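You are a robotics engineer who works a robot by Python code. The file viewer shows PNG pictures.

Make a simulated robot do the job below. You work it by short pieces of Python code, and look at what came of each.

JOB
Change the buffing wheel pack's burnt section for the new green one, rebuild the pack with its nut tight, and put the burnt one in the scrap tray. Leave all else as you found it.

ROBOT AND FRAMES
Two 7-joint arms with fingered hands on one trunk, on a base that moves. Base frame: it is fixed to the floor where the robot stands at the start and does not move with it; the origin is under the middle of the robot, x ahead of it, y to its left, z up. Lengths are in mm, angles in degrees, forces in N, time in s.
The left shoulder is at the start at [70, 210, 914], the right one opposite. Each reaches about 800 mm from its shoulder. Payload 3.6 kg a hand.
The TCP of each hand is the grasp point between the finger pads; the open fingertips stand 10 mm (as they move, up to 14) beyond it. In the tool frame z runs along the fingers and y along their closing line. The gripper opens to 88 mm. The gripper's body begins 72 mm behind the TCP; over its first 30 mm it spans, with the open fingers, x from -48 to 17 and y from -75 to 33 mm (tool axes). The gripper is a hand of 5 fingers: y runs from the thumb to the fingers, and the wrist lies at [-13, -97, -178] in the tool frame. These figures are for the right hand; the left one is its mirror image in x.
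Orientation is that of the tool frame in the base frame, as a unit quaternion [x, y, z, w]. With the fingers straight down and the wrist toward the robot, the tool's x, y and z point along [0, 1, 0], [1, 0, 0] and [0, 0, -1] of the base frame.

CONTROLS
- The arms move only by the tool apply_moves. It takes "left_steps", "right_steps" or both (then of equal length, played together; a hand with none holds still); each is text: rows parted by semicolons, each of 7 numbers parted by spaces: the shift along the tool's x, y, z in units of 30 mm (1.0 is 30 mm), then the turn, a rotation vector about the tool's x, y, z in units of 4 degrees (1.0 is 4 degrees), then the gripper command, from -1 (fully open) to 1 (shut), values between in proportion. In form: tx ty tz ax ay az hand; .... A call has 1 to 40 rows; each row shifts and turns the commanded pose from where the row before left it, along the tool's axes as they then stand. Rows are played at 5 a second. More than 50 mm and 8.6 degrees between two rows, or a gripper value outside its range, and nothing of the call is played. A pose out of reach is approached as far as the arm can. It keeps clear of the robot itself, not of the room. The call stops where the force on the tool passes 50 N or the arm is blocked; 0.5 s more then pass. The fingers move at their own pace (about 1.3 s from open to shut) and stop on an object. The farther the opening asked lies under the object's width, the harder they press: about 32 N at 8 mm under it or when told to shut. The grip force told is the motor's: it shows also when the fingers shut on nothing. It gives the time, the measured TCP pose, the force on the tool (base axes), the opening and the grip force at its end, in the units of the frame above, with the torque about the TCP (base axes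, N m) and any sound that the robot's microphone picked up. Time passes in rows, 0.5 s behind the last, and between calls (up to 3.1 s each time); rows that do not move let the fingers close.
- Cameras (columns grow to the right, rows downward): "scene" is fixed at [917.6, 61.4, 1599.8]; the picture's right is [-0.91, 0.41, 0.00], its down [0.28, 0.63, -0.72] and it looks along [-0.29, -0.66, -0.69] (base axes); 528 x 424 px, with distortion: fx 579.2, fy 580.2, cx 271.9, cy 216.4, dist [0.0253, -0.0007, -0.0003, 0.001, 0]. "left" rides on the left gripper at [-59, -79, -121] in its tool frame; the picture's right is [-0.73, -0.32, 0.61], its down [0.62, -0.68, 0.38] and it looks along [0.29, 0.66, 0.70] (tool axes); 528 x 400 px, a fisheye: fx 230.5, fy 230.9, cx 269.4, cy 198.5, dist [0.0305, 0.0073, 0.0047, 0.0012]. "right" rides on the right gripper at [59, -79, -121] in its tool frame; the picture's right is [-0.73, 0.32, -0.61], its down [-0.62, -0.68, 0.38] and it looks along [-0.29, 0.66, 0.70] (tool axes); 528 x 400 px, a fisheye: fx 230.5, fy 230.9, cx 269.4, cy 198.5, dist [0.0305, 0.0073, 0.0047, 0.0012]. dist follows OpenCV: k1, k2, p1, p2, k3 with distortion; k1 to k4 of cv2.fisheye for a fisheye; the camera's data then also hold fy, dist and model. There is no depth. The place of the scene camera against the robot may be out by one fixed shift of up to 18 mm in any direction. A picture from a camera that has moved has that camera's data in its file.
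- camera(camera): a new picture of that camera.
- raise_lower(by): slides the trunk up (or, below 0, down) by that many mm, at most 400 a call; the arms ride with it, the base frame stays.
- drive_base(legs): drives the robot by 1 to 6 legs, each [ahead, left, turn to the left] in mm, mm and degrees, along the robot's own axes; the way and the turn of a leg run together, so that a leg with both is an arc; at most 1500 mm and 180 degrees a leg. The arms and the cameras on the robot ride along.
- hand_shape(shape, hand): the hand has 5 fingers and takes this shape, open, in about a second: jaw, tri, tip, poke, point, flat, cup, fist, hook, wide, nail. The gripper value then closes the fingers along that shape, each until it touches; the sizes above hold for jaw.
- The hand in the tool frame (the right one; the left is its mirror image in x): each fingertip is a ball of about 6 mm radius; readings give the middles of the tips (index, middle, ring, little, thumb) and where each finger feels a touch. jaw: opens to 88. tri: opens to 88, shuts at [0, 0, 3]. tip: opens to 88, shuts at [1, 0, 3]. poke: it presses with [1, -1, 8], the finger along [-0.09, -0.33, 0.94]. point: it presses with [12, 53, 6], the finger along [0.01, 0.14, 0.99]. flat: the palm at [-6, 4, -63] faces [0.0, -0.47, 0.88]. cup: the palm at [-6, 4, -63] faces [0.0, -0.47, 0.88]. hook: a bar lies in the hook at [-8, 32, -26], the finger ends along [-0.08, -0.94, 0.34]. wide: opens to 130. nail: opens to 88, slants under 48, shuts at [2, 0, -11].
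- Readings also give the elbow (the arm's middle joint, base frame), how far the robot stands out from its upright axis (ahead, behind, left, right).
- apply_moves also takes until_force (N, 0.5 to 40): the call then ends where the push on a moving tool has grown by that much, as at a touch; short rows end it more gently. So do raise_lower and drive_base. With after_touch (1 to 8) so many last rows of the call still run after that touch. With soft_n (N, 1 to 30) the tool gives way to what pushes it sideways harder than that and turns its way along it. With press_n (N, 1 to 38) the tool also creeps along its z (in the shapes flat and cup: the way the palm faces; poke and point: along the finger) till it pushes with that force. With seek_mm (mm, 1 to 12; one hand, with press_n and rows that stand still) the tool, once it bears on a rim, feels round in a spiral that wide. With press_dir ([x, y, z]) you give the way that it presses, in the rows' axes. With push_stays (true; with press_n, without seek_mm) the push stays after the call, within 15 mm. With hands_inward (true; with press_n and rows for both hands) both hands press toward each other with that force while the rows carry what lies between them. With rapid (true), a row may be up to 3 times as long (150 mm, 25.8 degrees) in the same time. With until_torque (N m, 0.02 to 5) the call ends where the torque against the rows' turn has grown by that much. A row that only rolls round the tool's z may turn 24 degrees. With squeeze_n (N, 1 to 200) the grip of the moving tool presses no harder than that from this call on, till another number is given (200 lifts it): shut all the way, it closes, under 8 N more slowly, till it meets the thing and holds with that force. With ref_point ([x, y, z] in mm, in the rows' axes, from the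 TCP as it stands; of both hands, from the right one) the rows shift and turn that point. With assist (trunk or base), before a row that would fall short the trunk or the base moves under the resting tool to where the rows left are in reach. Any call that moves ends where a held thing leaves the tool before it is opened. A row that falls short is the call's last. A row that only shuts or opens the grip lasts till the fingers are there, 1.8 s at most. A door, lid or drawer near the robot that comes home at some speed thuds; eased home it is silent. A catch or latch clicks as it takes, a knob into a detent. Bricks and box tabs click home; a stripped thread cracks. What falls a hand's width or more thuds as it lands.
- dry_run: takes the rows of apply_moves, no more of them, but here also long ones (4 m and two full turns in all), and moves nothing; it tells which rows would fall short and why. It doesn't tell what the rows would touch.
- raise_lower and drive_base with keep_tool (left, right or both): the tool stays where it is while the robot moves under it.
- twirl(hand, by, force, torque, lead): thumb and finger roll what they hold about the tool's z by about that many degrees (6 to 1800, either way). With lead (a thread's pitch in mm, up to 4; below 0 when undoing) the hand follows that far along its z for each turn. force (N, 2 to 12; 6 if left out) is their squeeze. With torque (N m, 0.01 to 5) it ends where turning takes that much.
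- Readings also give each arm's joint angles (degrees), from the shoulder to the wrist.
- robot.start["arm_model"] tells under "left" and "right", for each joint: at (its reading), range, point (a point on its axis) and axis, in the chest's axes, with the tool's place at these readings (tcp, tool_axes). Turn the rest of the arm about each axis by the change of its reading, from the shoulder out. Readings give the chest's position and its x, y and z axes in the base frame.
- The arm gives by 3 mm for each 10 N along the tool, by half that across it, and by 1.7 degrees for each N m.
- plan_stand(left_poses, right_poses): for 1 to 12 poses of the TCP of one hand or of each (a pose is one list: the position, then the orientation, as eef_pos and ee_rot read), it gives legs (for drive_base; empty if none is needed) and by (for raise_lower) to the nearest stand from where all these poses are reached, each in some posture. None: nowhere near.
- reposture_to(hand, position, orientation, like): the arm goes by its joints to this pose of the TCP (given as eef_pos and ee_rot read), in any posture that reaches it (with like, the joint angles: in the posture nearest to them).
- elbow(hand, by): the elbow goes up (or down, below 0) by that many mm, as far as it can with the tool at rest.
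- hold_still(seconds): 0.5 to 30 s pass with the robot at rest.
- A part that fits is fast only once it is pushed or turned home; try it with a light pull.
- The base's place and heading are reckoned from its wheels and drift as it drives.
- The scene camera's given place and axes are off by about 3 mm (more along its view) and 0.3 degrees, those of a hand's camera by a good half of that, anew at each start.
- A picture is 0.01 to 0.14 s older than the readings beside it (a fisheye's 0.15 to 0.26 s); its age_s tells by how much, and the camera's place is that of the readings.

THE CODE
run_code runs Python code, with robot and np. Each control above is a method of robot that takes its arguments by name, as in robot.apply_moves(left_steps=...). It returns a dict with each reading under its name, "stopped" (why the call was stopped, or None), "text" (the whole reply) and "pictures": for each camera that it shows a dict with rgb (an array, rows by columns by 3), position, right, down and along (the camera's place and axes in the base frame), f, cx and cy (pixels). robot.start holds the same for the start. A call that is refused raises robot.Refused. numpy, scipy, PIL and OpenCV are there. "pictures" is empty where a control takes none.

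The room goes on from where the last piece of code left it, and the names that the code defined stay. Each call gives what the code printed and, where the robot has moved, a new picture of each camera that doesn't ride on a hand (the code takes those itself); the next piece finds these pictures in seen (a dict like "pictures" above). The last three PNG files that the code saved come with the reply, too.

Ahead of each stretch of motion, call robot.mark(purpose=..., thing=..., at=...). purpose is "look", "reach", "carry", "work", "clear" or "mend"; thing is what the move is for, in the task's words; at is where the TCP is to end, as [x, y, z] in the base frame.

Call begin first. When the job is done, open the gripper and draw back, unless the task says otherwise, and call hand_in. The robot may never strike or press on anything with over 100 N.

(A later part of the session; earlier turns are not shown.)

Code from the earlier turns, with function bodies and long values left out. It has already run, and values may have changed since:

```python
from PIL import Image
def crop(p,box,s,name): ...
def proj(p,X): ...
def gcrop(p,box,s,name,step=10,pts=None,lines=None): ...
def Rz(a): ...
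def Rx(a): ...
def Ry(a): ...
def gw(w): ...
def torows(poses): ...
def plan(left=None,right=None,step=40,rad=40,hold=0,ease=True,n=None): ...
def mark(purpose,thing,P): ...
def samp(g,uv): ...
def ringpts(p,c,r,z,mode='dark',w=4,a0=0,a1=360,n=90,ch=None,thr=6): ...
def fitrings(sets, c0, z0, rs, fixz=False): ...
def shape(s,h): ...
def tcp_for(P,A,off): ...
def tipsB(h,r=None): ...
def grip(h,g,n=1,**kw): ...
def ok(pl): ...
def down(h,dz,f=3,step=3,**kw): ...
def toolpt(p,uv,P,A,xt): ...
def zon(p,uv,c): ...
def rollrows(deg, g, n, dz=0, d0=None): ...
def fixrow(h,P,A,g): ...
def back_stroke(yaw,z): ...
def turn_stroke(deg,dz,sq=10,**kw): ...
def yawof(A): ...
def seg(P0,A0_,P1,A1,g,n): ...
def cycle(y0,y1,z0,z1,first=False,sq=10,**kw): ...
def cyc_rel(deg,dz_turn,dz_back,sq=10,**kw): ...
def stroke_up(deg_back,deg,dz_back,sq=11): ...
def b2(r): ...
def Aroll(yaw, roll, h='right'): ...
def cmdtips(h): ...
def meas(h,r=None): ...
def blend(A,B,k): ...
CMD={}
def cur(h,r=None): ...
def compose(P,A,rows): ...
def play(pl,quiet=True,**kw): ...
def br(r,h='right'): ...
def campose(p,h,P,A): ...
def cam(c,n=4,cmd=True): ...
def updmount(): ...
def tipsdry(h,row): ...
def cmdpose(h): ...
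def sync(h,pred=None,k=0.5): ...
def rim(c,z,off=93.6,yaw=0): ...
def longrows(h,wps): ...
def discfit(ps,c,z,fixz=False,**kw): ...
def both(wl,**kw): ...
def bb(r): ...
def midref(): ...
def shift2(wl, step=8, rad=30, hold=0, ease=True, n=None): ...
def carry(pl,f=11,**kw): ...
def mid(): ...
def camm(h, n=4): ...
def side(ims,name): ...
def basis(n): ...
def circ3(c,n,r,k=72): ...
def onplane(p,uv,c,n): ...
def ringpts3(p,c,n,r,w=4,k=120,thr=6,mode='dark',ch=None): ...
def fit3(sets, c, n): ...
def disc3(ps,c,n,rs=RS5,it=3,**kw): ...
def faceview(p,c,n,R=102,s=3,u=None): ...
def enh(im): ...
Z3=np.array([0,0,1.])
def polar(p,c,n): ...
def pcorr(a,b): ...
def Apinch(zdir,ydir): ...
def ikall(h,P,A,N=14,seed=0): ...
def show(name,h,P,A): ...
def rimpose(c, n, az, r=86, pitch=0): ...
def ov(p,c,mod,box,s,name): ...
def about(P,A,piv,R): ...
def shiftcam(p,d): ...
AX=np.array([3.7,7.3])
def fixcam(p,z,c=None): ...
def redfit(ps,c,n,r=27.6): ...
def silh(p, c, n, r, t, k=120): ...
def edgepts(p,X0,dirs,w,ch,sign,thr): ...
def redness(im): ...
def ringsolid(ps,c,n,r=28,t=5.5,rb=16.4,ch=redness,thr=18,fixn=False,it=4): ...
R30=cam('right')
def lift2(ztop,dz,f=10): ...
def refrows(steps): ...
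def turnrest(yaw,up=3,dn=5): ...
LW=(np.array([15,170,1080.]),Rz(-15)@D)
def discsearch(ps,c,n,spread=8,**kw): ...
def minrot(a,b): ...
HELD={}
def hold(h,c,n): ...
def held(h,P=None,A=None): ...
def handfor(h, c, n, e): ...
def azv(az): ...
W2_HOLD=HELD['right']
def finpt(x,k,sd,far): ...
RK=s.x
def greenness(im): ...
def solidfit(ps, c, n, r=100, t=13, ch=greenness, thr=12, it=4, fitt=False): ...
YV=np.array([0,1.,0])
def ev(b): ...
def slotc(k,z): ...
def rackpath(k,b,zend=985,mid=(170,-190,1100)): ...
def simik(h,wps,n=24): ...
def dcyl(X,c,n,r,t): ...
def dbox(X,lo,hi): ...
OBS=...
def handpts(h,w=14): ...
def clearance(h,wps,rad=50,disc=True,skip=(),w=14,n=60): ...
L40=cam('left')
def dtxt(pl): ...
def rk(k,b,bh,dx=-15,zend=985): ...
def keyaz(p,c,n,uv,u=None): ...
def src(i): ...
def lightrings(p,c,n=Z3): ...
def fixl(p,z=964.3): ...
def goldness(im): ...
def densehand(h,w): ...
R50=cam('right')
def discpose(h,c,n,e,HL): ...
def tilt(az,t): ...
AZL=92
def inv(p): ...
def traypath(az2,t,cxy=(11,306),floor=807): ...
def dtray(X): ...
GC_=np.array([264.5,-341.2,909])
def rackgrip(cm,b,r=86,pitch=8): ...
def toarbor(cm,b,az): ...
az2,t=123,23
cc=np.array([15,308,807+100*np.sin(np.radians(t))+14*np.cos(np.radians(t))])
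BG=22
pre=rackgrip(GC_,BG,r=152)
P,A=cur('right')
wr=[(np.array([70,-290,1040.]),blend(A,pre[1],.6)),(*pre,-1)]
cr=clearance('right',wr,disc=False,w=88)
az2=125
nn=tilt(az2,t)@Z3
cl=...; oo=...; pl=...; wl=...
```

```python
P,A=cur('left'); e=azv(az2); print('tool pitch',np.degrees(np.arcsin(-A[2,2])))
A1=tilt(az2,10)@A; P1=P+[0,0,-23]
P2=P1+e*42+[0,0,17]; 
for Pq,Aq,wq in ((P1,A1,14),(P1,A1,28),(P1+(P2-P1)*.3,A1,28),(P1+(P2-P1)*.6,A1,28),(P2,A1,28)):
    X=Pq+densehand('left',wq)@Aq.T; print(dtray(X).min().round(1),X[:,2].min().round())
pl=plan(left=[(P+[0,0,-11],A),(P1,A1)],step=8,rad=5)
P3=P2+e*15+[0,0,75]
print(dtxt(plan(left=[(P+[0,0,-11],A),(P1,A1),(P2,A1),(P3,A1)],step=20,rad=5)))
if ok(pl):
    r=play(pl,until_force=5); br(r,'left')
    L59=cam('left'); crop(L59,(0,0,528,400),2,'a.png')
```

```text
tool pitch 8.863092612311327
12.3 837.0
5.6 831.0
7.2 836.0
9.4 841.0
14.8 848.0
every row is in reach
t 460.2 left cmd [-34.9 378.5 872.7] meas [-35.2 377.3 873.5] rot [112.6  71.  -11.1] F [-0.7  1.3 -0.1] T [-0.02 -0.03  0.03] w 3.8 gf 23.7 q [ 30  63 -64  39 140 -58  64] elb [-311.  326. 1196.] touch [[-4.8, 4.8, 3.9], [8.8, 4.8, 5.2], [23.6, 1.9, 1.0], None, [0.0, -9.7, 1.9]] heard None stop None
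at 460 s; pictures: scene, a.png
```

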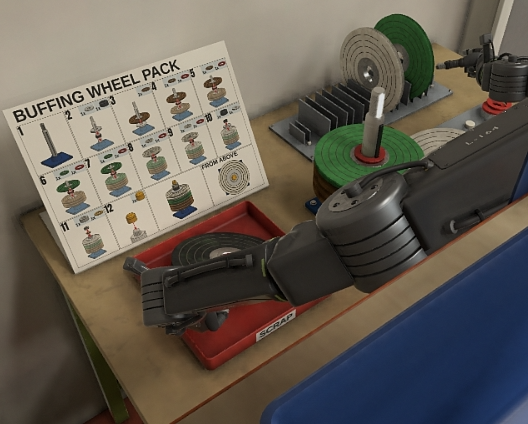

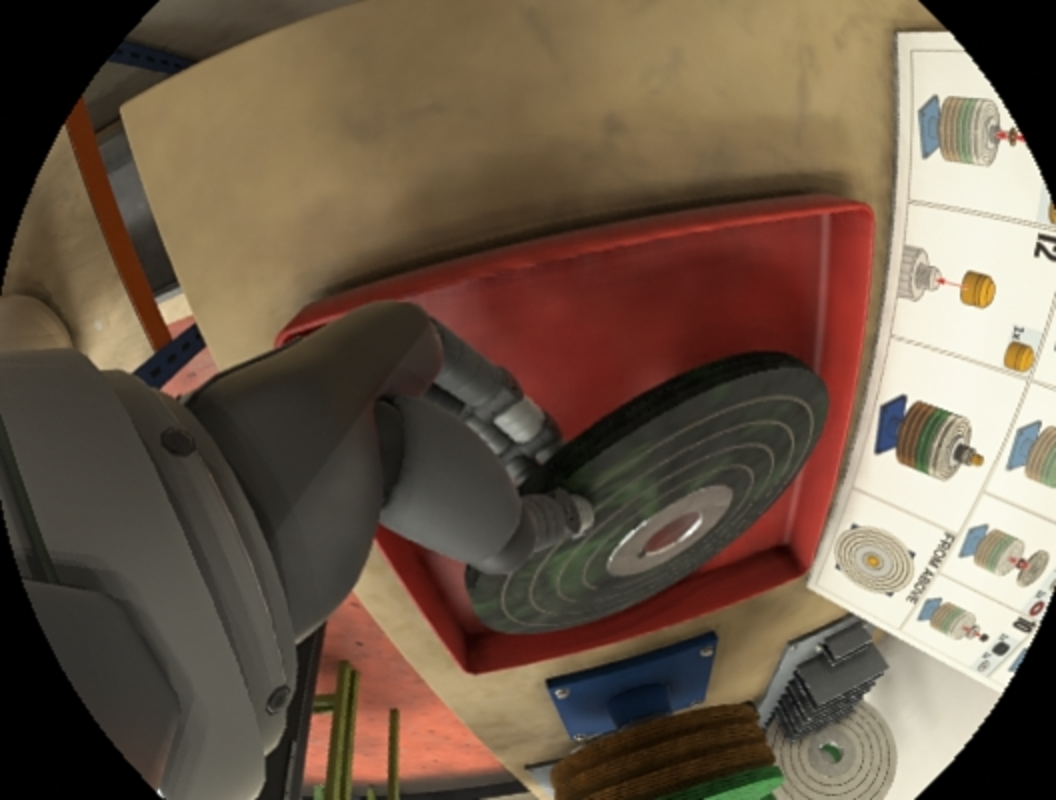

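```python
P,A=cur('left'); P2=P+e*44+[0,0,17]; P3=P2+e*8+[0,0,35]
mark('clear','burnt section',P3)
g=gw(24)
rows=[[0]*6+[g]]+torows([(P,A,g),(P2,A,g),(P3,A,g)])
pl={'left':rows}
if ok(pl):
    r=play(pl); br(r,'left')
    L60=cam('left'); crop(L60,(0,0,528,400),2,'a.png'); print(discsearch([inv(L60)],[5,320,821],Z3,thr=5))
```

```text
t 462.9 left cmd [-64.6 420.9 924.7] meas [-65.1 421.7 924.2] rot [112.6  70.8 -11. ] F [-0.4 -0.2  0.1] T [-0.01 -0.01  0.06] w 26.8 gf 0.0 q [ 28  71 -61  42 142 -63  63] elb [-338.  349. 1230.] touch None heard None stop None
(array([ 14.22, 314.25, 816.08]), array([-0.  , -0.01,  1.  ]), np.float64(0.2867965203080871), 357)
at 463 s; pictures: scene, a.png
```

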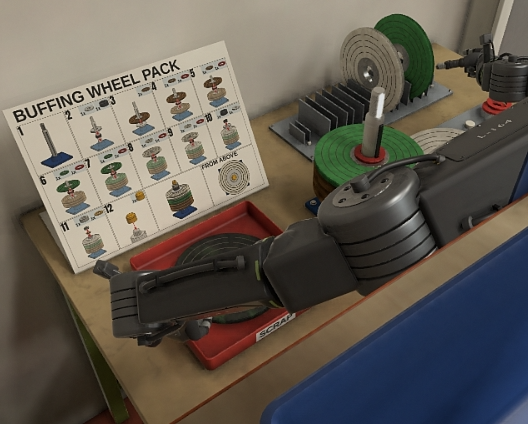

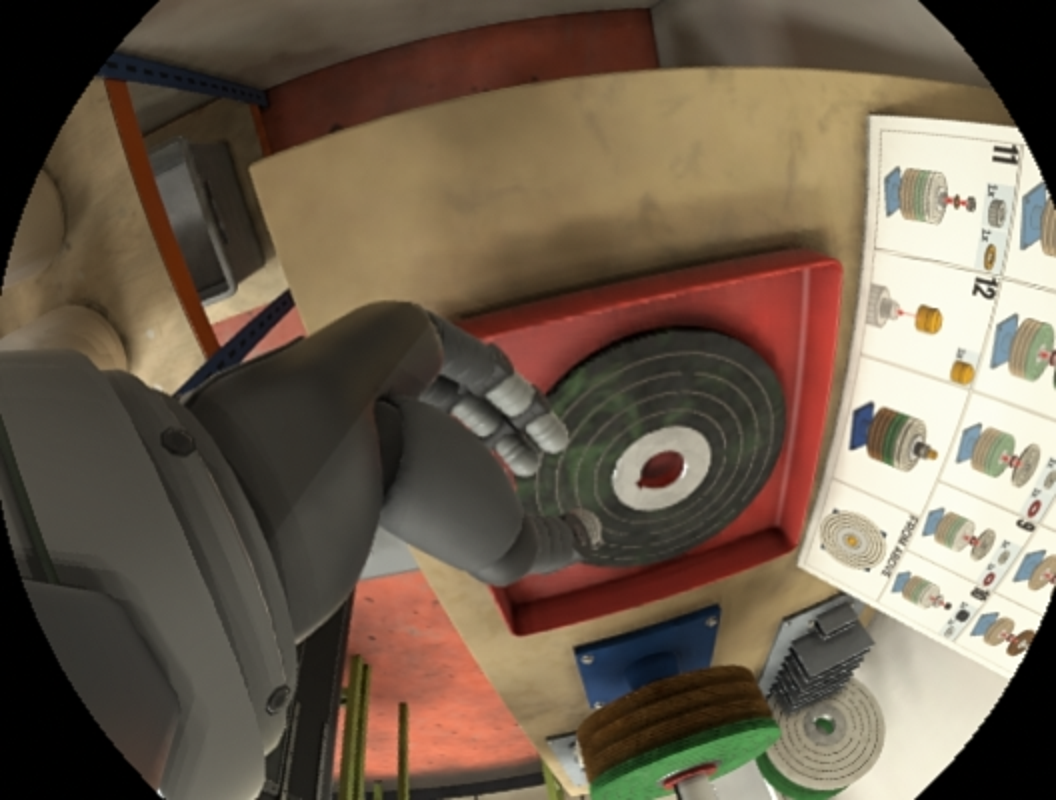

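```python
mark('reach','green section',rackgrip(GC_,BG)[0])
shape('jaw','right'); sync('right',CMD['right'])
R61=cam('right')
for ps in ([R61],[R61,R50],[R61,R50,R30,L40]): print(solidfit(ps,GC_,YV,t=13.5))
ls=[proj(R61,np.linspace(finpt(RK,k,sd,0),finpt(RK,k,sd,1),10)) for k in range(2,7) for sd in (1,-1)]+[proj(R61,circ3(GC_+[0,d_,0],YV,100)) for d_ in (7,-7)]
gcrop(R61,(70,180,310,400),4.5,'a.png',0,lines=ls)
P,A=cur('left'); wl=[(np.array([-30,300,1030.]),blend(A,LW[1],.45)),(*LW,-1)]
print(dtxt(plan(left=wl,step=45)),clearance('left',wl,disc=False,w=88)); print([(x[3],x[2]) for x in simik('left',wl,10)])
g=rackgrip(GC_,BG); print(dtxt(plan(right=[g,(g[0]+[0,0,75],g[1])]+toarbor(GC_,BG,290)[1:],step=30)))
```

```text
[[4.8, 48.7, 1.6], [-9.1, 45.4, 3.7], [-23.3, 42.7, 1.8], [-36.5, 41.1, -12.8], [0.3, -50.7, 0.7]] 86.0
(array([ 255.91, -339.02,  908.72]), array([ 0.03,  1.  , -0.01]), 13.5, np.float64(0.22), 72)
(array([ 267.48, -342.26,  906.74]), array([ 0.02,  1.  , -0.02]), 13.5, np.float64(0.39), 134)
(array([ 266.78, -344.19,  906.78]), array([ 0.03,  1.  , -0.04]), 13.5, np.float64(0.56), 208)
every row is in reach {('hand', 'bench'): (26, np.float64(0.0)), ('hand', 'tray'): (23, np.float64(0.0))}
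[(array([-342.,  349., 1220.]), 17), (array([-362.,  362., 1246.]), 24), (array([-370.,  368., 1271.]), 29), (array([-373.,  372., 1291.]), 33), (array([-374.,  373., 1302.]), 33), (array([-371.,  372., 1298.]), 32), (array([-364.,  370., 1287.]), 30), (array([-355.,  367., 1275.]), 27), (array([-342.,  363., 1264.]), 25), (array([-327.,  357., 1255.]), 23)]
every row is in reach
at 464 s; pictures: scene, a.png
```

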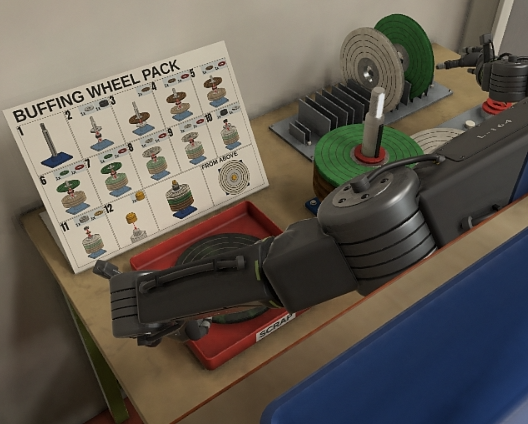

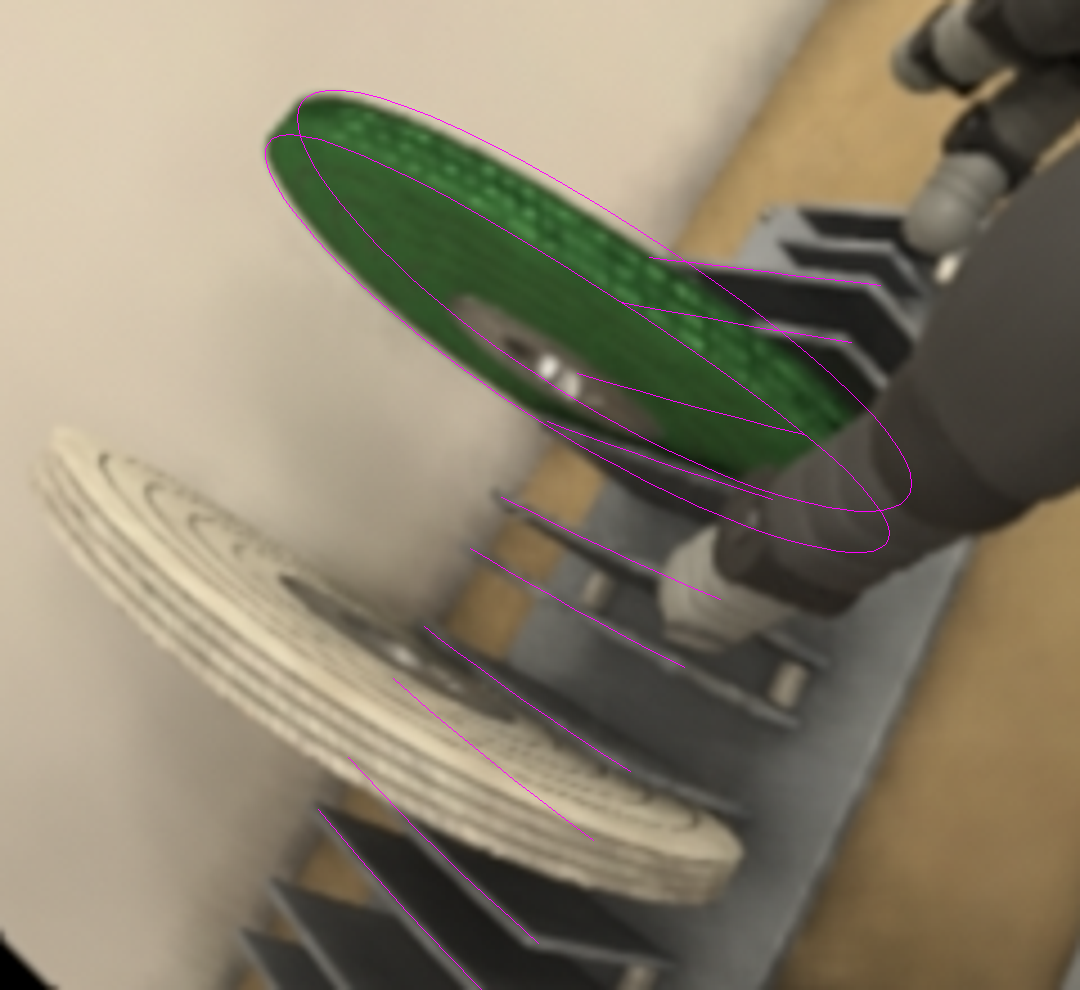

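```python
P,A=cur('left')
for mp_,k_ in (((20,330,1020),.3),((25,310,1030),.4),((40,300,1030),.5)):
    wl=[(np.array(mp_,float),blend(A,LW[1],k_)),(*LW,-1)]; oo=simik('left',wl,12); print(min(x[3][0] for x in oo),min(x[2] for x in oo),clearance('left',wl,disc=False,w=88,skip=('bench',)))
wl=[(np.array([25,310,1030.]),blend(A,LW[1],.4)),(*LW,-1)]
GM=np.array([264.5,-340,909]); g=rackgrip(GM,BG,r=85); a=rackgrip(GM,BG,r=118)
wr=[(*a,gw(42)),(*g,gw(38))]
pl=plan(left=wl,right=wr,step=42,rad=40)
if ok(pl) and min(x[3][0] for x in simik('left',wl,12))>-365:
    r=play(pl); bb(r)
    R62=cam('right'); L62=cam('left'); crop(R62,(100,130,400,400),3.3,'a.png')
```

```text
-349.0 17 {('hand', 'tray'): (23, np.float64(0.0))}
-351.0 17 {('hand', 'tray'): (23, np.float64(0.0))}
-348.0 17 {('hand', 'tray'): (23, np.float64(0.0))}
t 468.7 left cmd [  15.3  170.3 1080.1] meas [  13.8  170.5 1079.7] rot [-15.    0.1  -0. ] F [ 0.7 -0.4 -0.4] T [0.   0.02 0.01] w 81.9 gf 0.0 q [ 50  77 -59 118  62 -53  28] elb [-329.  360. 1285.] touch None heard None stop None
t 468.7 right cmd [ 183.2 -340.5  942. ] meas [ 183.5 -341.1  941.3] rot [-82.5   2.8  68.4] F [-0.1  0.  -0.7] T [ 0.05 -0.02 -0.03] w 38.5 gf 0.1 q [ 22  11 -34  70 -50 -59 164] elb [-259. -395. 1059.] touch None heard None stop None
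   tips L [[-4.7, 45.9, 4.2], [0.6, -50.0, 1.5]] R [[4.8, 25.0, 2.0], [-0.4, -25.3, 1.0]]
at 469 s; pictures: scene, a.png
```

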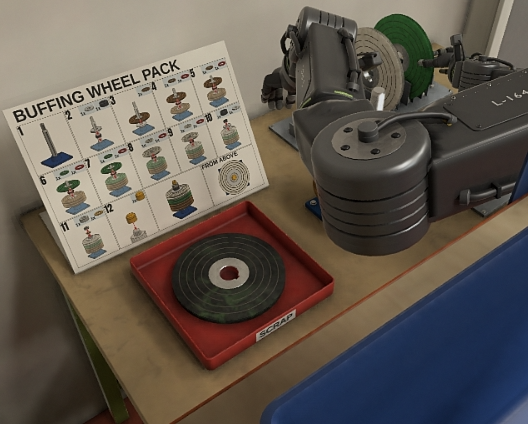

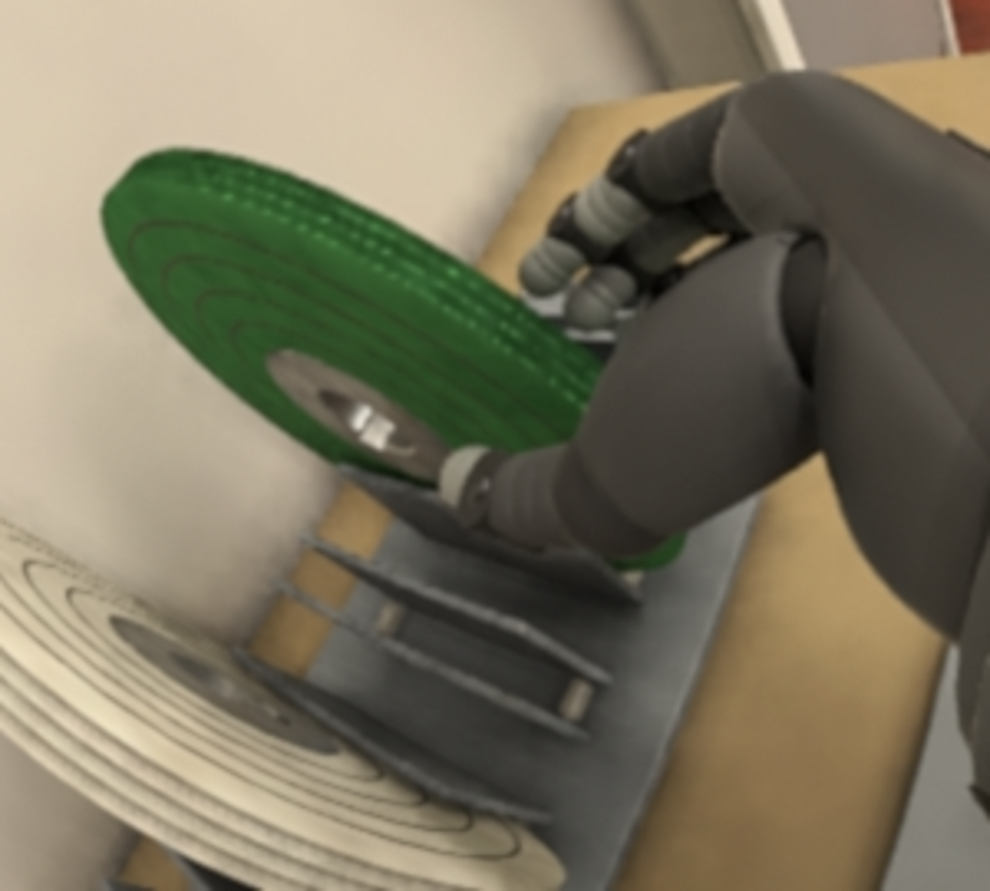

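```python
r=grip('right',1,squeeze_n=30); br(r); print(r['right_fingertips'])
R63=cam('right',2)
P,A=cur('right'); mark('carry','green section',rimpose([*AX,1027],Z3,290)[0])
r=play(plan(right=[(P+[0,0,20],A)],step=6,hold=2),until_force=7); br(r); print(r['right_fingertips'])
R64=cam('right'); L64=cam('left')
side([crop(R63,(100,130,400,400),2.2,'a.png'),crop(R64,(100,130,400,400),2.2,'a.png')],'a.png')
print(solidfit([R63],GM,YV,t=13.5)); print(solidfit([R64],GM+[0,0,20],YV,t=13.5)); print(disc3([R63],GM+[0,7,0],YV,thr=3),disc3([R64],GM+[0,7,20],YV,thr=3))
```

```text
t 471.9 right cmd [ 183.2 -340.4  942. ] meas [ 182.6 -341.1  941.1] rot [-82.7   2.6  68.1] F [ 0.1 -0.5  0.2] T [-0.12 -0.   -0.04] w 6.3 gf 29.6 q [ 22  11 -34  70 -50 -59 164] elb [-259. -395. 1059.] touch [[4.3, 5.6, 4.0], [-7.2, 6.2, 3.9], [-23.5, 5.4, 0.7], None, [0.0, -8.3, 2.2]] heard None stop None
[[4.2, 9.4, 2.8], [-7.4, 10.2, 3.1], [-23.1, 8.5, 0.1], [-35.9, 4.3, -10.0], [1.2, -10.0, 1.9]]
t 473.9 right cmd [ 183.1 -340.2  962. ] meas [ 183.8 -340.3  960.6] rot [-82.4   2.5  67.7] F [ 0.  -2.5 -3. ] T [-0.25  0.23 -0.04] w 5.6 gf 30.0 q [ 22  12 -33  75 -48 -61 159] elb [-260. -401. 1058.] touch [[4.3, 7.2, 3.5], [-6.3, 5.8, 4.3], [-23.5, 6.0, 0.4], [-37.2, 4.9, -4.7], [-0.2, -7.8, 1.5]] heard None stop None
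[[4.2, 9.4, 2.8], [-7.4, 9.3, 2.9], [-23.1, 8.5, 0.1], [-36.1, 4.3, -10.2], [0.2, -11.3, 1.8]]
(array([ 270.51, -341.31,  905.7 ]), array([ 0.02,  1.  , -0.01]), 13.5, np.float64(0.27), 83)
(array([ 268.97, -340.91,  920.77]), array([ 0.02,  1.  , -0.01]), 13.5, np.float64(0.26), 89)
(array([ 262.74, -332.13,  910.34]), array([ 0.01,  1.  , -0.01]), np.float64(0.5662831480166375), 51) (array([ 261.51, -332.03,  937.1 ]), array([0.01, 1.  , 0.02]), np.float64(0.4805594951508567), 51)
at 474 s; pictures: scene, a.png
```

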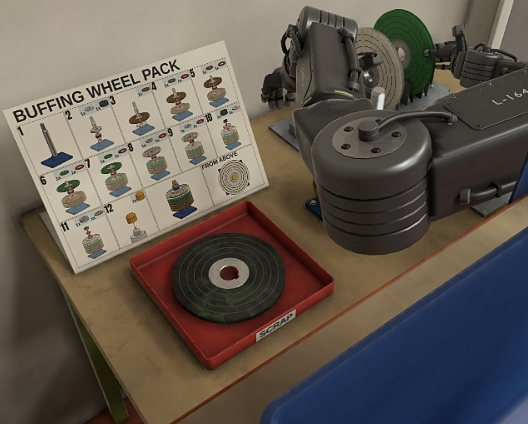

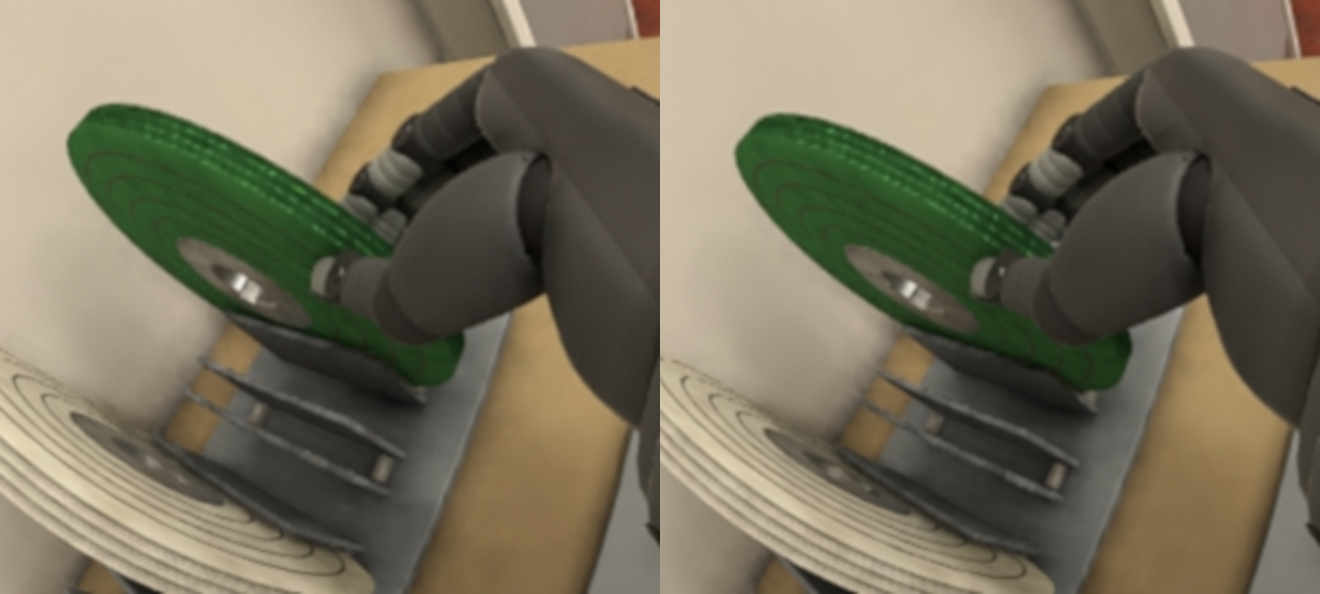

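```python
P,A=cur('right'); A1=Rx(-3.5)@A
pl=plan(right=[(P+[0,-0.5,4],A1),(P+[-2,-0.5,68],Ry(5)@A1)],step=10,rad=6)
if ok(pl):
    r=play(pl,until_force=6); br(r); print(r['right_fingertips'])
R65=cam('right'); L65=cam('left')
side([crop(R65,(100,130,400,400),2.2,'a.png'),crop(L65,(330,0,480,135),4.4,'a.png')],'a.png')
print(solidfit([R65],GM+[0,0,75],YV,t=13.5),solidfit([R65,L65],GM+[0,0,75],YV,t=13.5))
```

```text
t 480.2 right cmd [ 181.  -340.8 1030.2] meas [ 182.5 -340.  1030.3] rot [-82.5   0.3  62.9] F [ 0.6 -1.  -2.8] T [0.02 0.19 0.02] w 5.0 gf 29.9 q [ 24  13 -31  88 -39 -72 141] elb [-250. -409. 1063.] touch [[6.4, 5.6, 3.8], [-7.2, 4.7, 3.1], [-23.2, 3.9, -0.3], [-34.5, 1.8, -7.2], [1.4, -8.2, 1.8]] heard None stop None
[[6.2, 9.6, 3.6], [-7.4, 9.3, 2.9], [-23.7, 6.8, 0.6], [-35.2, 2.6, -10.5], [0.6, -11.1, 2.1]]
(array([ 259.39, -334.81,  977.47]), array([-0.03,  1.  ,  0.04]), 13.5, np.float64(0.22), 111) (array([ 259.65, -334.83,  977.45]), array([-0.03,  1.  ,  0.04]), 13.5, np.float64(0.2), 127)
at 481 s; pictures: scene, a.png
```

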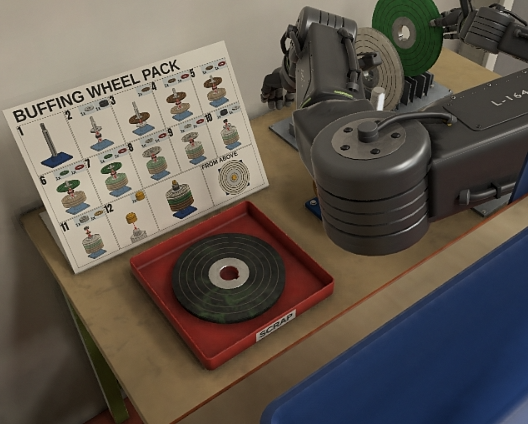

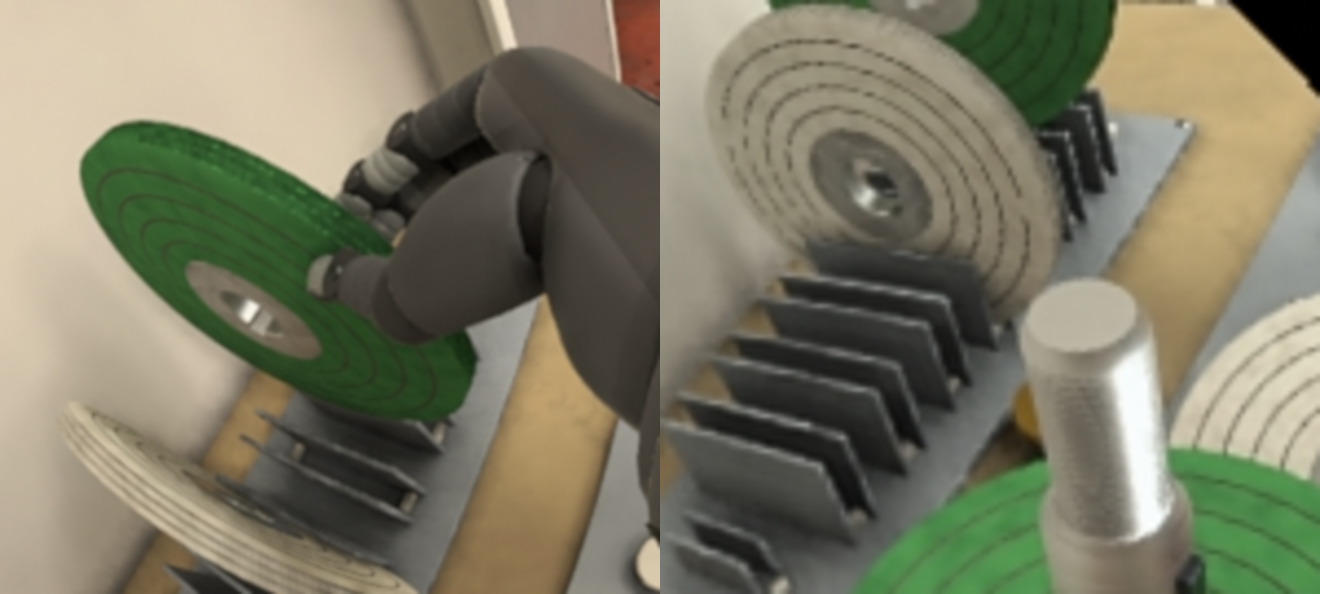

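```python
cm,nm=np.array([259.5,-334.8,977.5]),np.array([-0.03,1,0.04]); nm/=np.linalg.norm(nm)
H0=hold('right',cm+6.8*nm,nm); print(H0)
nH=np.array([0.06,-0.965,0.255]); nH/=np.linalg.norm(nH); Rd=minrot(H0[1],nH); piv=np.array([0,-2,2.]); H1=(piv+Rd@(H0[0]-piv),nH); print(H1)
def Hmix(k):
    R=blend(np.eye(3),Rd,k); return (piv+R@(H0[0]-piv),R@H0[1])
OBS.pop('green',None)
P,A=cur('right'); c,n=held('right'); e0=(P-c)-n*((P-c)@n); b0=np.degrees(np.arctan2(e0[2],-e0[0])); print('beta',b0)
def gpath(az,b1,b2):
    R1=Rx(25); R2=Rx(60)
    return [discpose('right',c+[-22,-8,75],R1@YV,R1@ev(b0+b1),Hmix(.4)),discpose('right',[160,-280,1125],R2@YV,R2@ev(b0+b2),Hmix(.85)),discpose('right',[55,-100,1130],Z3,azv(az-14),H1),discpose('right',[*AX,1116],Z3,azv(az),H1)]
HELD['right']=Hmix(.6)
for az,b1,b2 in ((288,5,20),(288,0,15),(292,8,28),(284,5,20)):
    w=gpath(az,b1,b2); oo=simik('right',w,20); print(az,b1,b2,dtxt(plan(right=w,step=25))[:150],oo[-1],min(x[2] for x in oo)); print('    ',clearance('right',w,rad=40))
```

```text
(array([-10.35,  -2.31,  94.54]), array([ 0.08, -0.99,  0.07]))
(array([-11.67,  14.89,  92.82]), array([ 0.06, -0.97,  0.26]))
beta 33.892918317806
288 5 20 every row is in reach (array([ 47,  26, -56,  83, 112, -60, 106]), 0, 21, array([-172., -465., 1148.])) 0
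     {('disc', 'arbor'): (35, np.float64(0.97)), ('disc', 'wall'): (33, np.float64(0.0)), ('disc', 'fins'): (10, np.float64(0.0)), ('disc', 'W2'): (2, np.float64(0.31))}
288 0 15 every row is in reach (array([ 47,  26, -56,  83, 112, -61, 106]), 0, 20, array([-173., -464., 1148.])) 0
     {('disc', 'arbor'): (35, np.float64(0.97)), ('disc', 'wall'): (33, np.float64(0.0)), ('disc', 'fins'): (10, np.float64(0.0)), ('disc', 'W2'): (4, np.float64(0.29))}
292 8 28 right hand would fall short: row 9, 10, 11, 12, 13, 14, 15, 16, 17, 18, 19, 20, 21, 22, 23, 24, 25, 26, 27 (row 9: the arm would meet the robot's body (array([ 51,  24, -59,  77, 117, -64, 101]), 0, 17, array([-158., -453., 1160.])) 0
     {('disc', 'arbor'): (35, np.float64(0.97)), ('disc', 'wall'): (33, np.float64(0.0)), ('disc', 'fins'): (10, np.float64(0.0)), ('disc', 'W2'): (2, np.float64(0.32))}
284 5 20 every row is in reach (array([ 44,  28, -53,  89, 107, -57, 111]), 0, 24, array([-186., -474., 1138.])) 0
     {('disc', 'arbor'): (34, np.float64(0.97)), ('disc', 'wall'): (33, np.float64(0.0)), ('disc', 'fins'): (10, np.float64(0.0)), ('disc', 'W2'): (4, np.float64(0.31))}
at 485 s; pictures: scene
```

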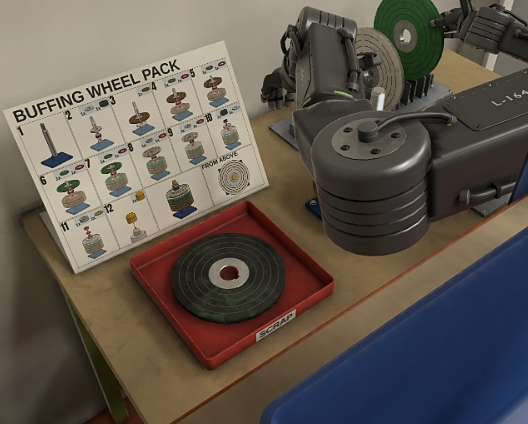

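```python
def gpath(az,b1,b2):
    R1=Rx(22); R2=Rx(58)
    return [discpose('right',c+[-18,-14,85],R1@YV,R1@ev(b0+b1),Hmix(.4)),discpose('right',[180,-330,1135],R2@YV,R2@ev(b0+b2),Hmix(.85)),discpose('right',[60,-110,1135],Z3,azv(az-16),H1),discpose('right',[*AX,1112],Z3,azv(az),H1)]
for az,b1,b2 in ((293,2,15),(293,0,8),(290,0,12),(290,-3,5)):
    w=gpath(az,b1,b2); cls=[]
    for k_ in (0.1,0.6,1.2):
        HELD['right']=Hmix(k_); cls.append(clearance('right',w,rad=40,skip=('fins',)))
    print(cls); pl=plan(right=w,step=26,rad=40)
    if ok(pl) and min(v[0] for cl in cls for v in cl.values())>=14:
        HELD['right']=H1; r=play(pl); br(r); print(r['right_fingertips'])
        L66=cam('left'); R66=cam('right'); o=discsearch([L66],*held('right'),thr=3); print(o,held('right'))
        side([gcrop(L66,(228,0,528,270),2.6,'a.png',0,lines=[proj(L66,circ3(o[0],o[1],rr)) for rr in (100,61,16.4)]),crop(R66,(100,130,400,400),2.6,'a.png')],'a.png'); break
```

```text
[{('disc', 'arbor'): (36, np.float64(1.0)), ('disc', 'wall'): (32, np.float64(0.0)), ('disc', 'W2'): (22, np.float64(0.25))}, {('disc', 'arbor'): (32, np.float64(0.97)), ('disc', 'wall'): (33, np.float64(0.0)), ('disc', 'W2'): (28, np.float64(0.29))}, {('disc', 'arbor'): (18, np.float64(0.97)), ('disc', 'wall'): (34, np.float64(0.0)), ('disc', 'W2'): (35, np.float64(0.32))}]
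t 494.7 right cmd [  40.3  -79.5 1103.4] meas [  39.7  -80.  1103.1] rot [ 92.   75.  165.8] F [ 0.5 -0.  -3.5] T [-0.16 -0.1  -0.01] w 5.3 gf 30.0 q [ 47  20 -50  75 110 -70 102] elb [-169. -438. 1141.] touch [[5.5, 5.7, 4.0], [-9.0, 5.7, 4.0], [-22.1, 3.7, -0.1], None, [0.0, -8.3, 2.3]] heard None stop None
[[4.8, 9.5, 2.9], [-8.9, 9.1, 3.1], [-22.1, 8.4, 0.0], [-34.8, 6.9, -11.3], [0.1, -12.2, 1.6]]
(array([  -7.79,   15.97, 1118.1 ]), array([-0.03, -0.15,  0.99]), np.float64(0.3147665432320679), 155) (array([   3.38,    7.32, 1111.93]), array([-0., -0.,  1.]))
at 495 s; pictures: scene, a.png
```

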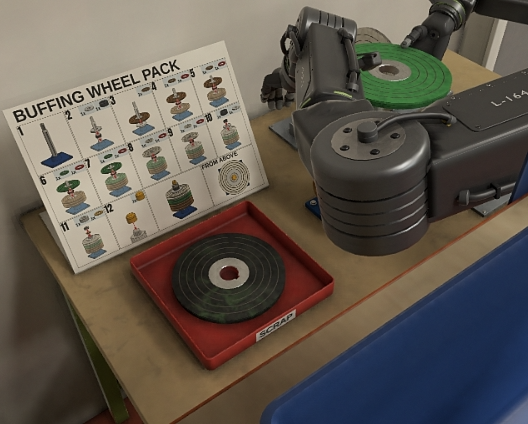

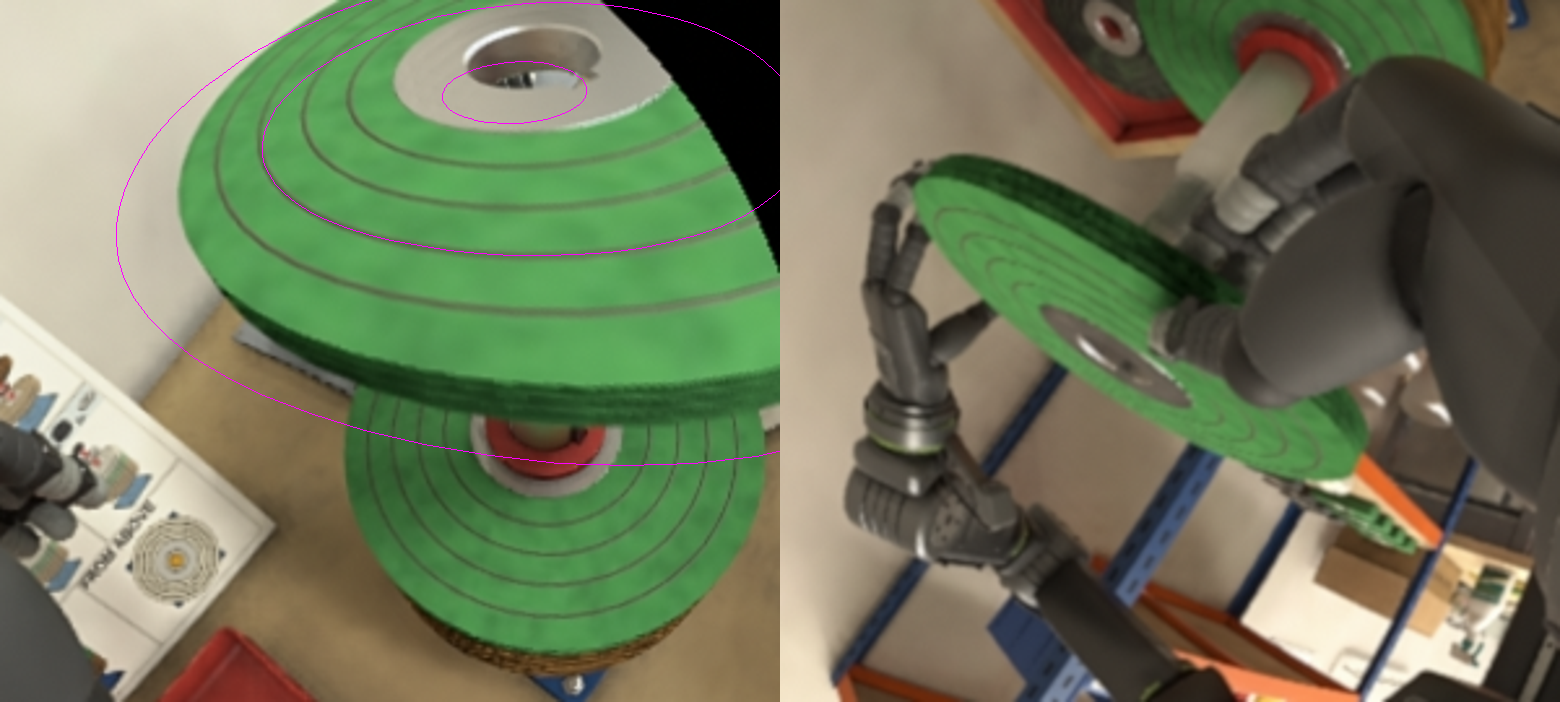

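```python
rg={87:[(217,170),(240,235),(330,285),(450,310),(560,314),(700,300),(260,55)],74:[(260,145),(290,200),(400,243),(540,256),(700,235),(300,60)],61:[(303,120),(340,172),(440,202),(540,209),(700,180),(340,45)],48:[(350,100),(390,145),(470,163),(540,166),(690,130)]}
c,n,e,k=fit3([(L66,r_,np.array(v)/2.6+[228,0]-.5) for r_,v in rg.items()],np.array([*AX,1122.]),Z3); print(c,n,e)
c,n,e,k=disc3([L66],c,n,thr=3); print(c,n,e,k)
print(solidfit([R66],c-6.8*n,n,t=13.5))
print(hold('right',c+[0,0.7,0],n))
gcrop(L66,(228,0,528,270),3.4,'a.png',0,lines=[proj(L66,circ3(c,n,rr)) for rr in (100,61,35,16.4)])
Image.fromarray(faceview(L66,c,n,R=40,s=10)).save('b.png')
```

```text
[  -5.97   -1.43 1118.07] [ 0.01 -0.05  1.  ] 0.2637861699284372
[  -3.67   -3.11 1115.77] [-0.   -0.06  1.  ] 0.17428789479825468 221
(array([  -6.  ,    3.26, 1109.94]), array([-0.  , -0.05,  1.  ]), 13.5, np.float64(0.38), 108)
(array([-20.83,   8.72,  86.71]), array([ 0.04, -0.98,  0.2 ]))
at 495 s; pictures: a.png, b.png
```

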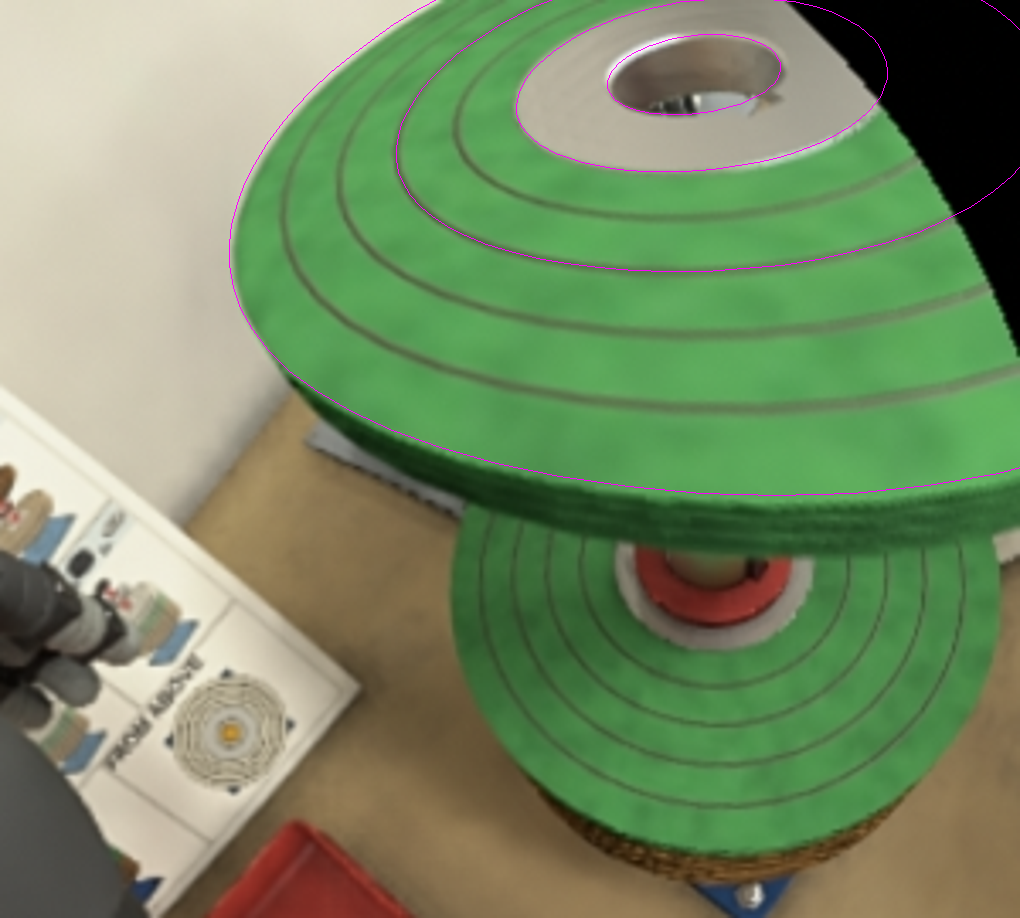

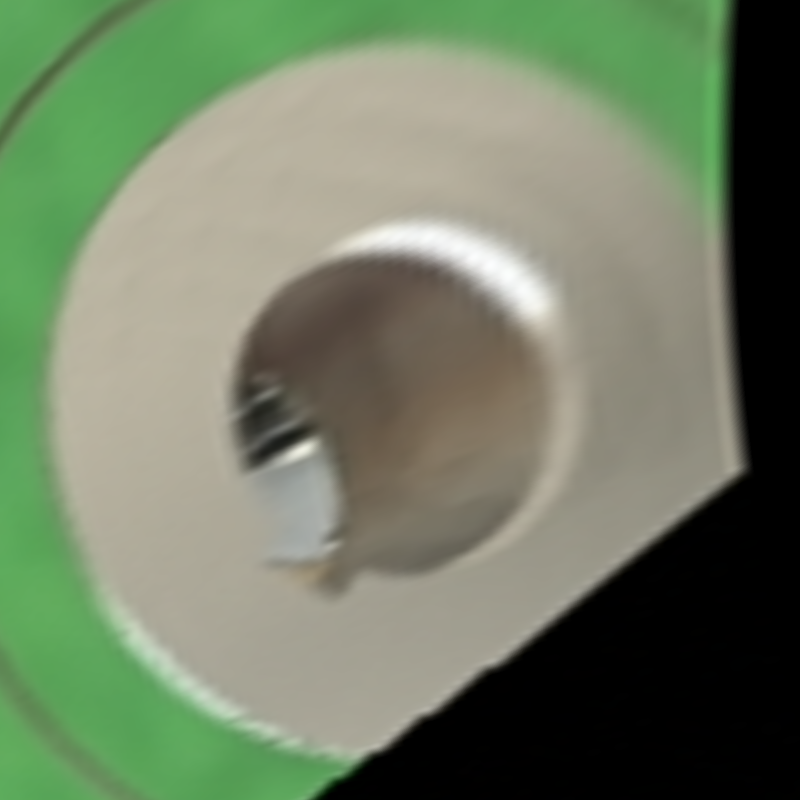

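```python
hold('right',np.array([-4.3,-1.6,1116.3]),n)
P,A=cur('right'); c,n=held('right'); az0=np.degrees(np.arctan2(*(P-c)[1::-1]))%360; print(az0)
for az in (az0+10,az0+20,az0+29):
    w=[handfor('right',[*AX,1100],Z3,azv(az0)),handfor('right',[*AX,1060],Z3,azv(az0+3)),handfor('right',[*AX,1040],Z3,azv(az))]
    print(az,dtxt(plan(right=w,step=20,rad=5)),simik('right',w,12)[-1])
show('x','right',*w[-1])
```

```text
299.7786739884656
309.7786739884656 every row is in reach (array([ 59,   5, -68,  34, 124, -81,  74]), 0, 0, array([-124., -350., 1182.]))
319.7786739884656 right hand would fall short: row 8, 9, 10 (row 8: joint 6 at its end (1 is at the shoulder); short by 6.0 mm and 3.0 degrees; no clear posture reaches the last pose from here; it does with the base 100.0 mm ahead and 0.0 to the left; it does with the tool turned by [5.0, 4.0, -29.0] degrees about the base axes; with assist the robot looks for a place from which the rows are in reach) (array([ 64,  -1, -73,  21, 125, -79,  67]), 48, 2, array([-116., -313., 1203.]))
328.7786739884656 right hand would fall short: row 8, 9, 10, 11, 12 (row 8: joint 6 at its end (1 is at the shoulder); short by 5.0 mm and 3.0 degrees; no clear posture reaches the last pose from here; it does with the base 100.0 mm ahead and 0.0 to the left and the trunk moved by -150.0; with assist the robot looks for a place from which the rows are in reach) (array([ 65,  -4, -73,  20, 122, -79,  64]), 66, 2, array([-115., -301., 1210.]))
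x [  81.  -39. 1031.]
at 498 s; pictures: scene
```

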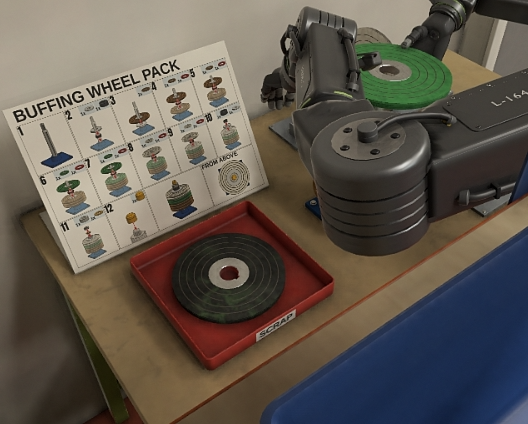

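```python
AZ0=298
w=[handfor('right',[*AX,1103],Z3,azv(AZ0)),handfor('right',[*AX,1062],Z3,azv(AZ0))]
pl=plan(right=w,step=6,rad=4)
if ok(pl):
    r=play(pl,until_force=4); br(r)
    L67=cam('left'); o=disc3([L67],*held('right'),thr=3); print(o,held('right'))
    gcrop(L67,(268,0,528,270),3.4,'a.png',0,lines=[proj(L67,circ3(o[0],o[1],rr)) for rr in (100,61,35,16.4)])
```

```text
t 503.1 right cmd [  46.   -72.5 1053.3] meas [  46.8  -72.6 1052.7] rot [ 92.1  78.3 167.6] F [-0.4 -0.1 -1.8] T [-0.17 -0.06  0.  ] w 5.4 gf 29.7 q [ 46  18 -52  68 106 -69  98] elb [-170. -425. 1134.] touch [[4.7, 5.4, 4.3], [-7.7, 5.7, 4.7], [-22.6, 4.0, 0.7], None, [-0.6, -9.2, 1.5]] heard None stop None
(array([   6.33,    6.83, 1061.68]), array([0.01, 0.01, 1.  ]), np.float64(0.17342073385437473), 430) (array([   3.56,    7.25, 1061.87]), array([-0., -0.,  1.]))
at 503 s; pictures: scene, a.png
```

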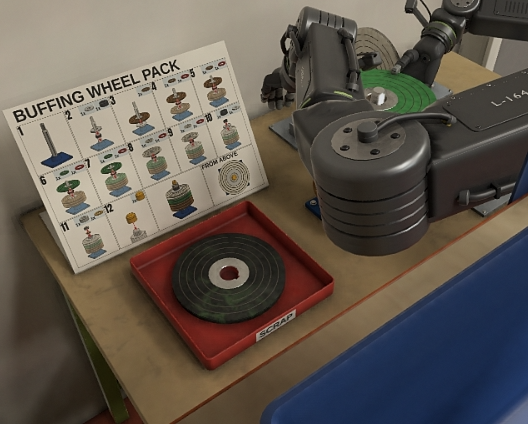

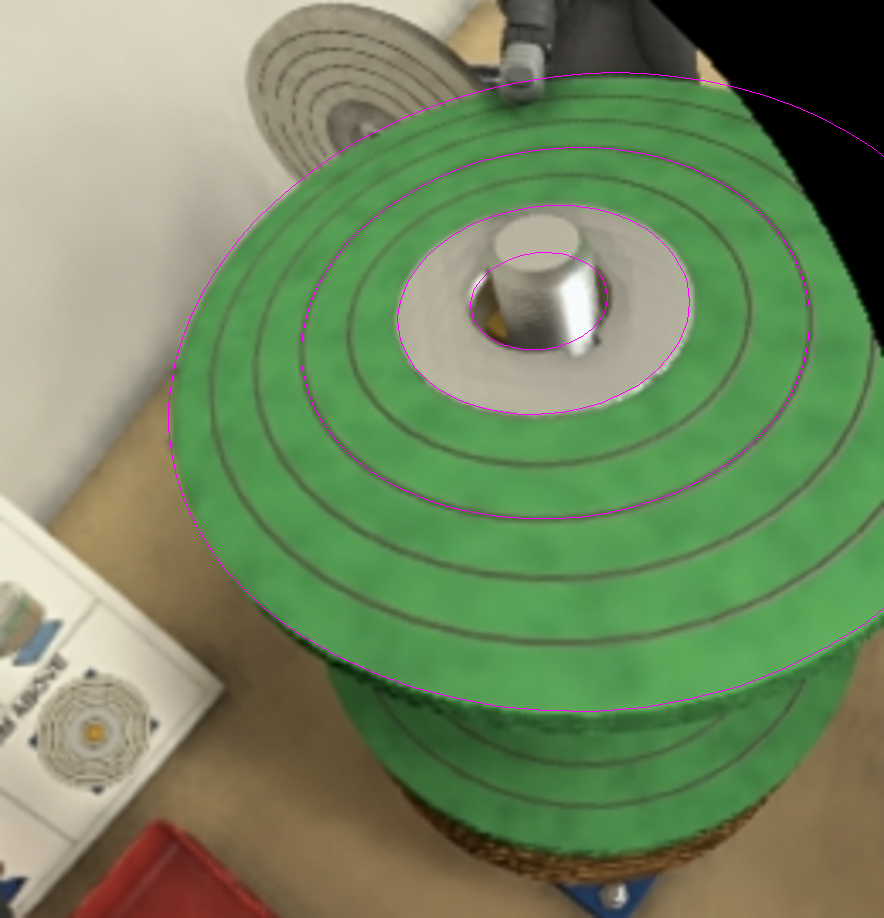

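```python
ob_=disc3([L62],[*AX,944],Z3,thr=3); print(ob_); LB=np.array([*(AX-ob_[0][:2]),0]); print(LB)
hold('right',o[0]+LB,o[1])
w=[handfor('right',[*AX,1046],Z3,azv(AZ0)),handfor('right',[*AX,1032.5],Z3,azv(AZ0))]
pl=plan(right=w,step=3.5,rad=3,ease=False)
if ok(pl):
    r=play(pl,until_force=3); br(r)
    L68=cam('left'); o=disc3([L68],*held('right'),thr=3); print(o,held('right'))
    side([gcrop(L68,(288,40,528,270),3,'a.png',0,lines=[proj(L68,circ3(o[0],o[1],rr)) for rr in (61,35)]),Image.fromarray(faceview(L68,o[0],o[1],R=35,s=10))],'a.png')
```

```text
(array([  4.97,   5.93, 943.79]), array([-0., -0.,  1.]), np.float64(0.17743636978297062), 424)
[-1.27  1.37  0.  ]
t 507.6 right cmd [  46.2  -72.6 1024. ] meas [  46.7  -73.7 1023.2] rot [ 91.3  78.  165.6] F [-0.1  0.9 -1. ] T [-0.14 -0.02  0.01] w 4.6 gf 29.8 q [ 44  15 -52  62 107 -70  91] elb [-170. -410. 1124.] touch [[5.2, 5.9, 3.5], [-10.4, 5.0, 3.5], [-23.4, 4.3, 1.4], None, [0.6, -9.2, 1.7]] heard None stop None
(array([   4.64,    5.57, 1034.39]), array([ 0.03, -0.01,  1.  ]), np.float64(0.17542463315515988), 439) (array([   3.8 ,    7.29, 1032.36]), array([0., 0., 1.]))
at 508 s; pictures: scene, a.png
```

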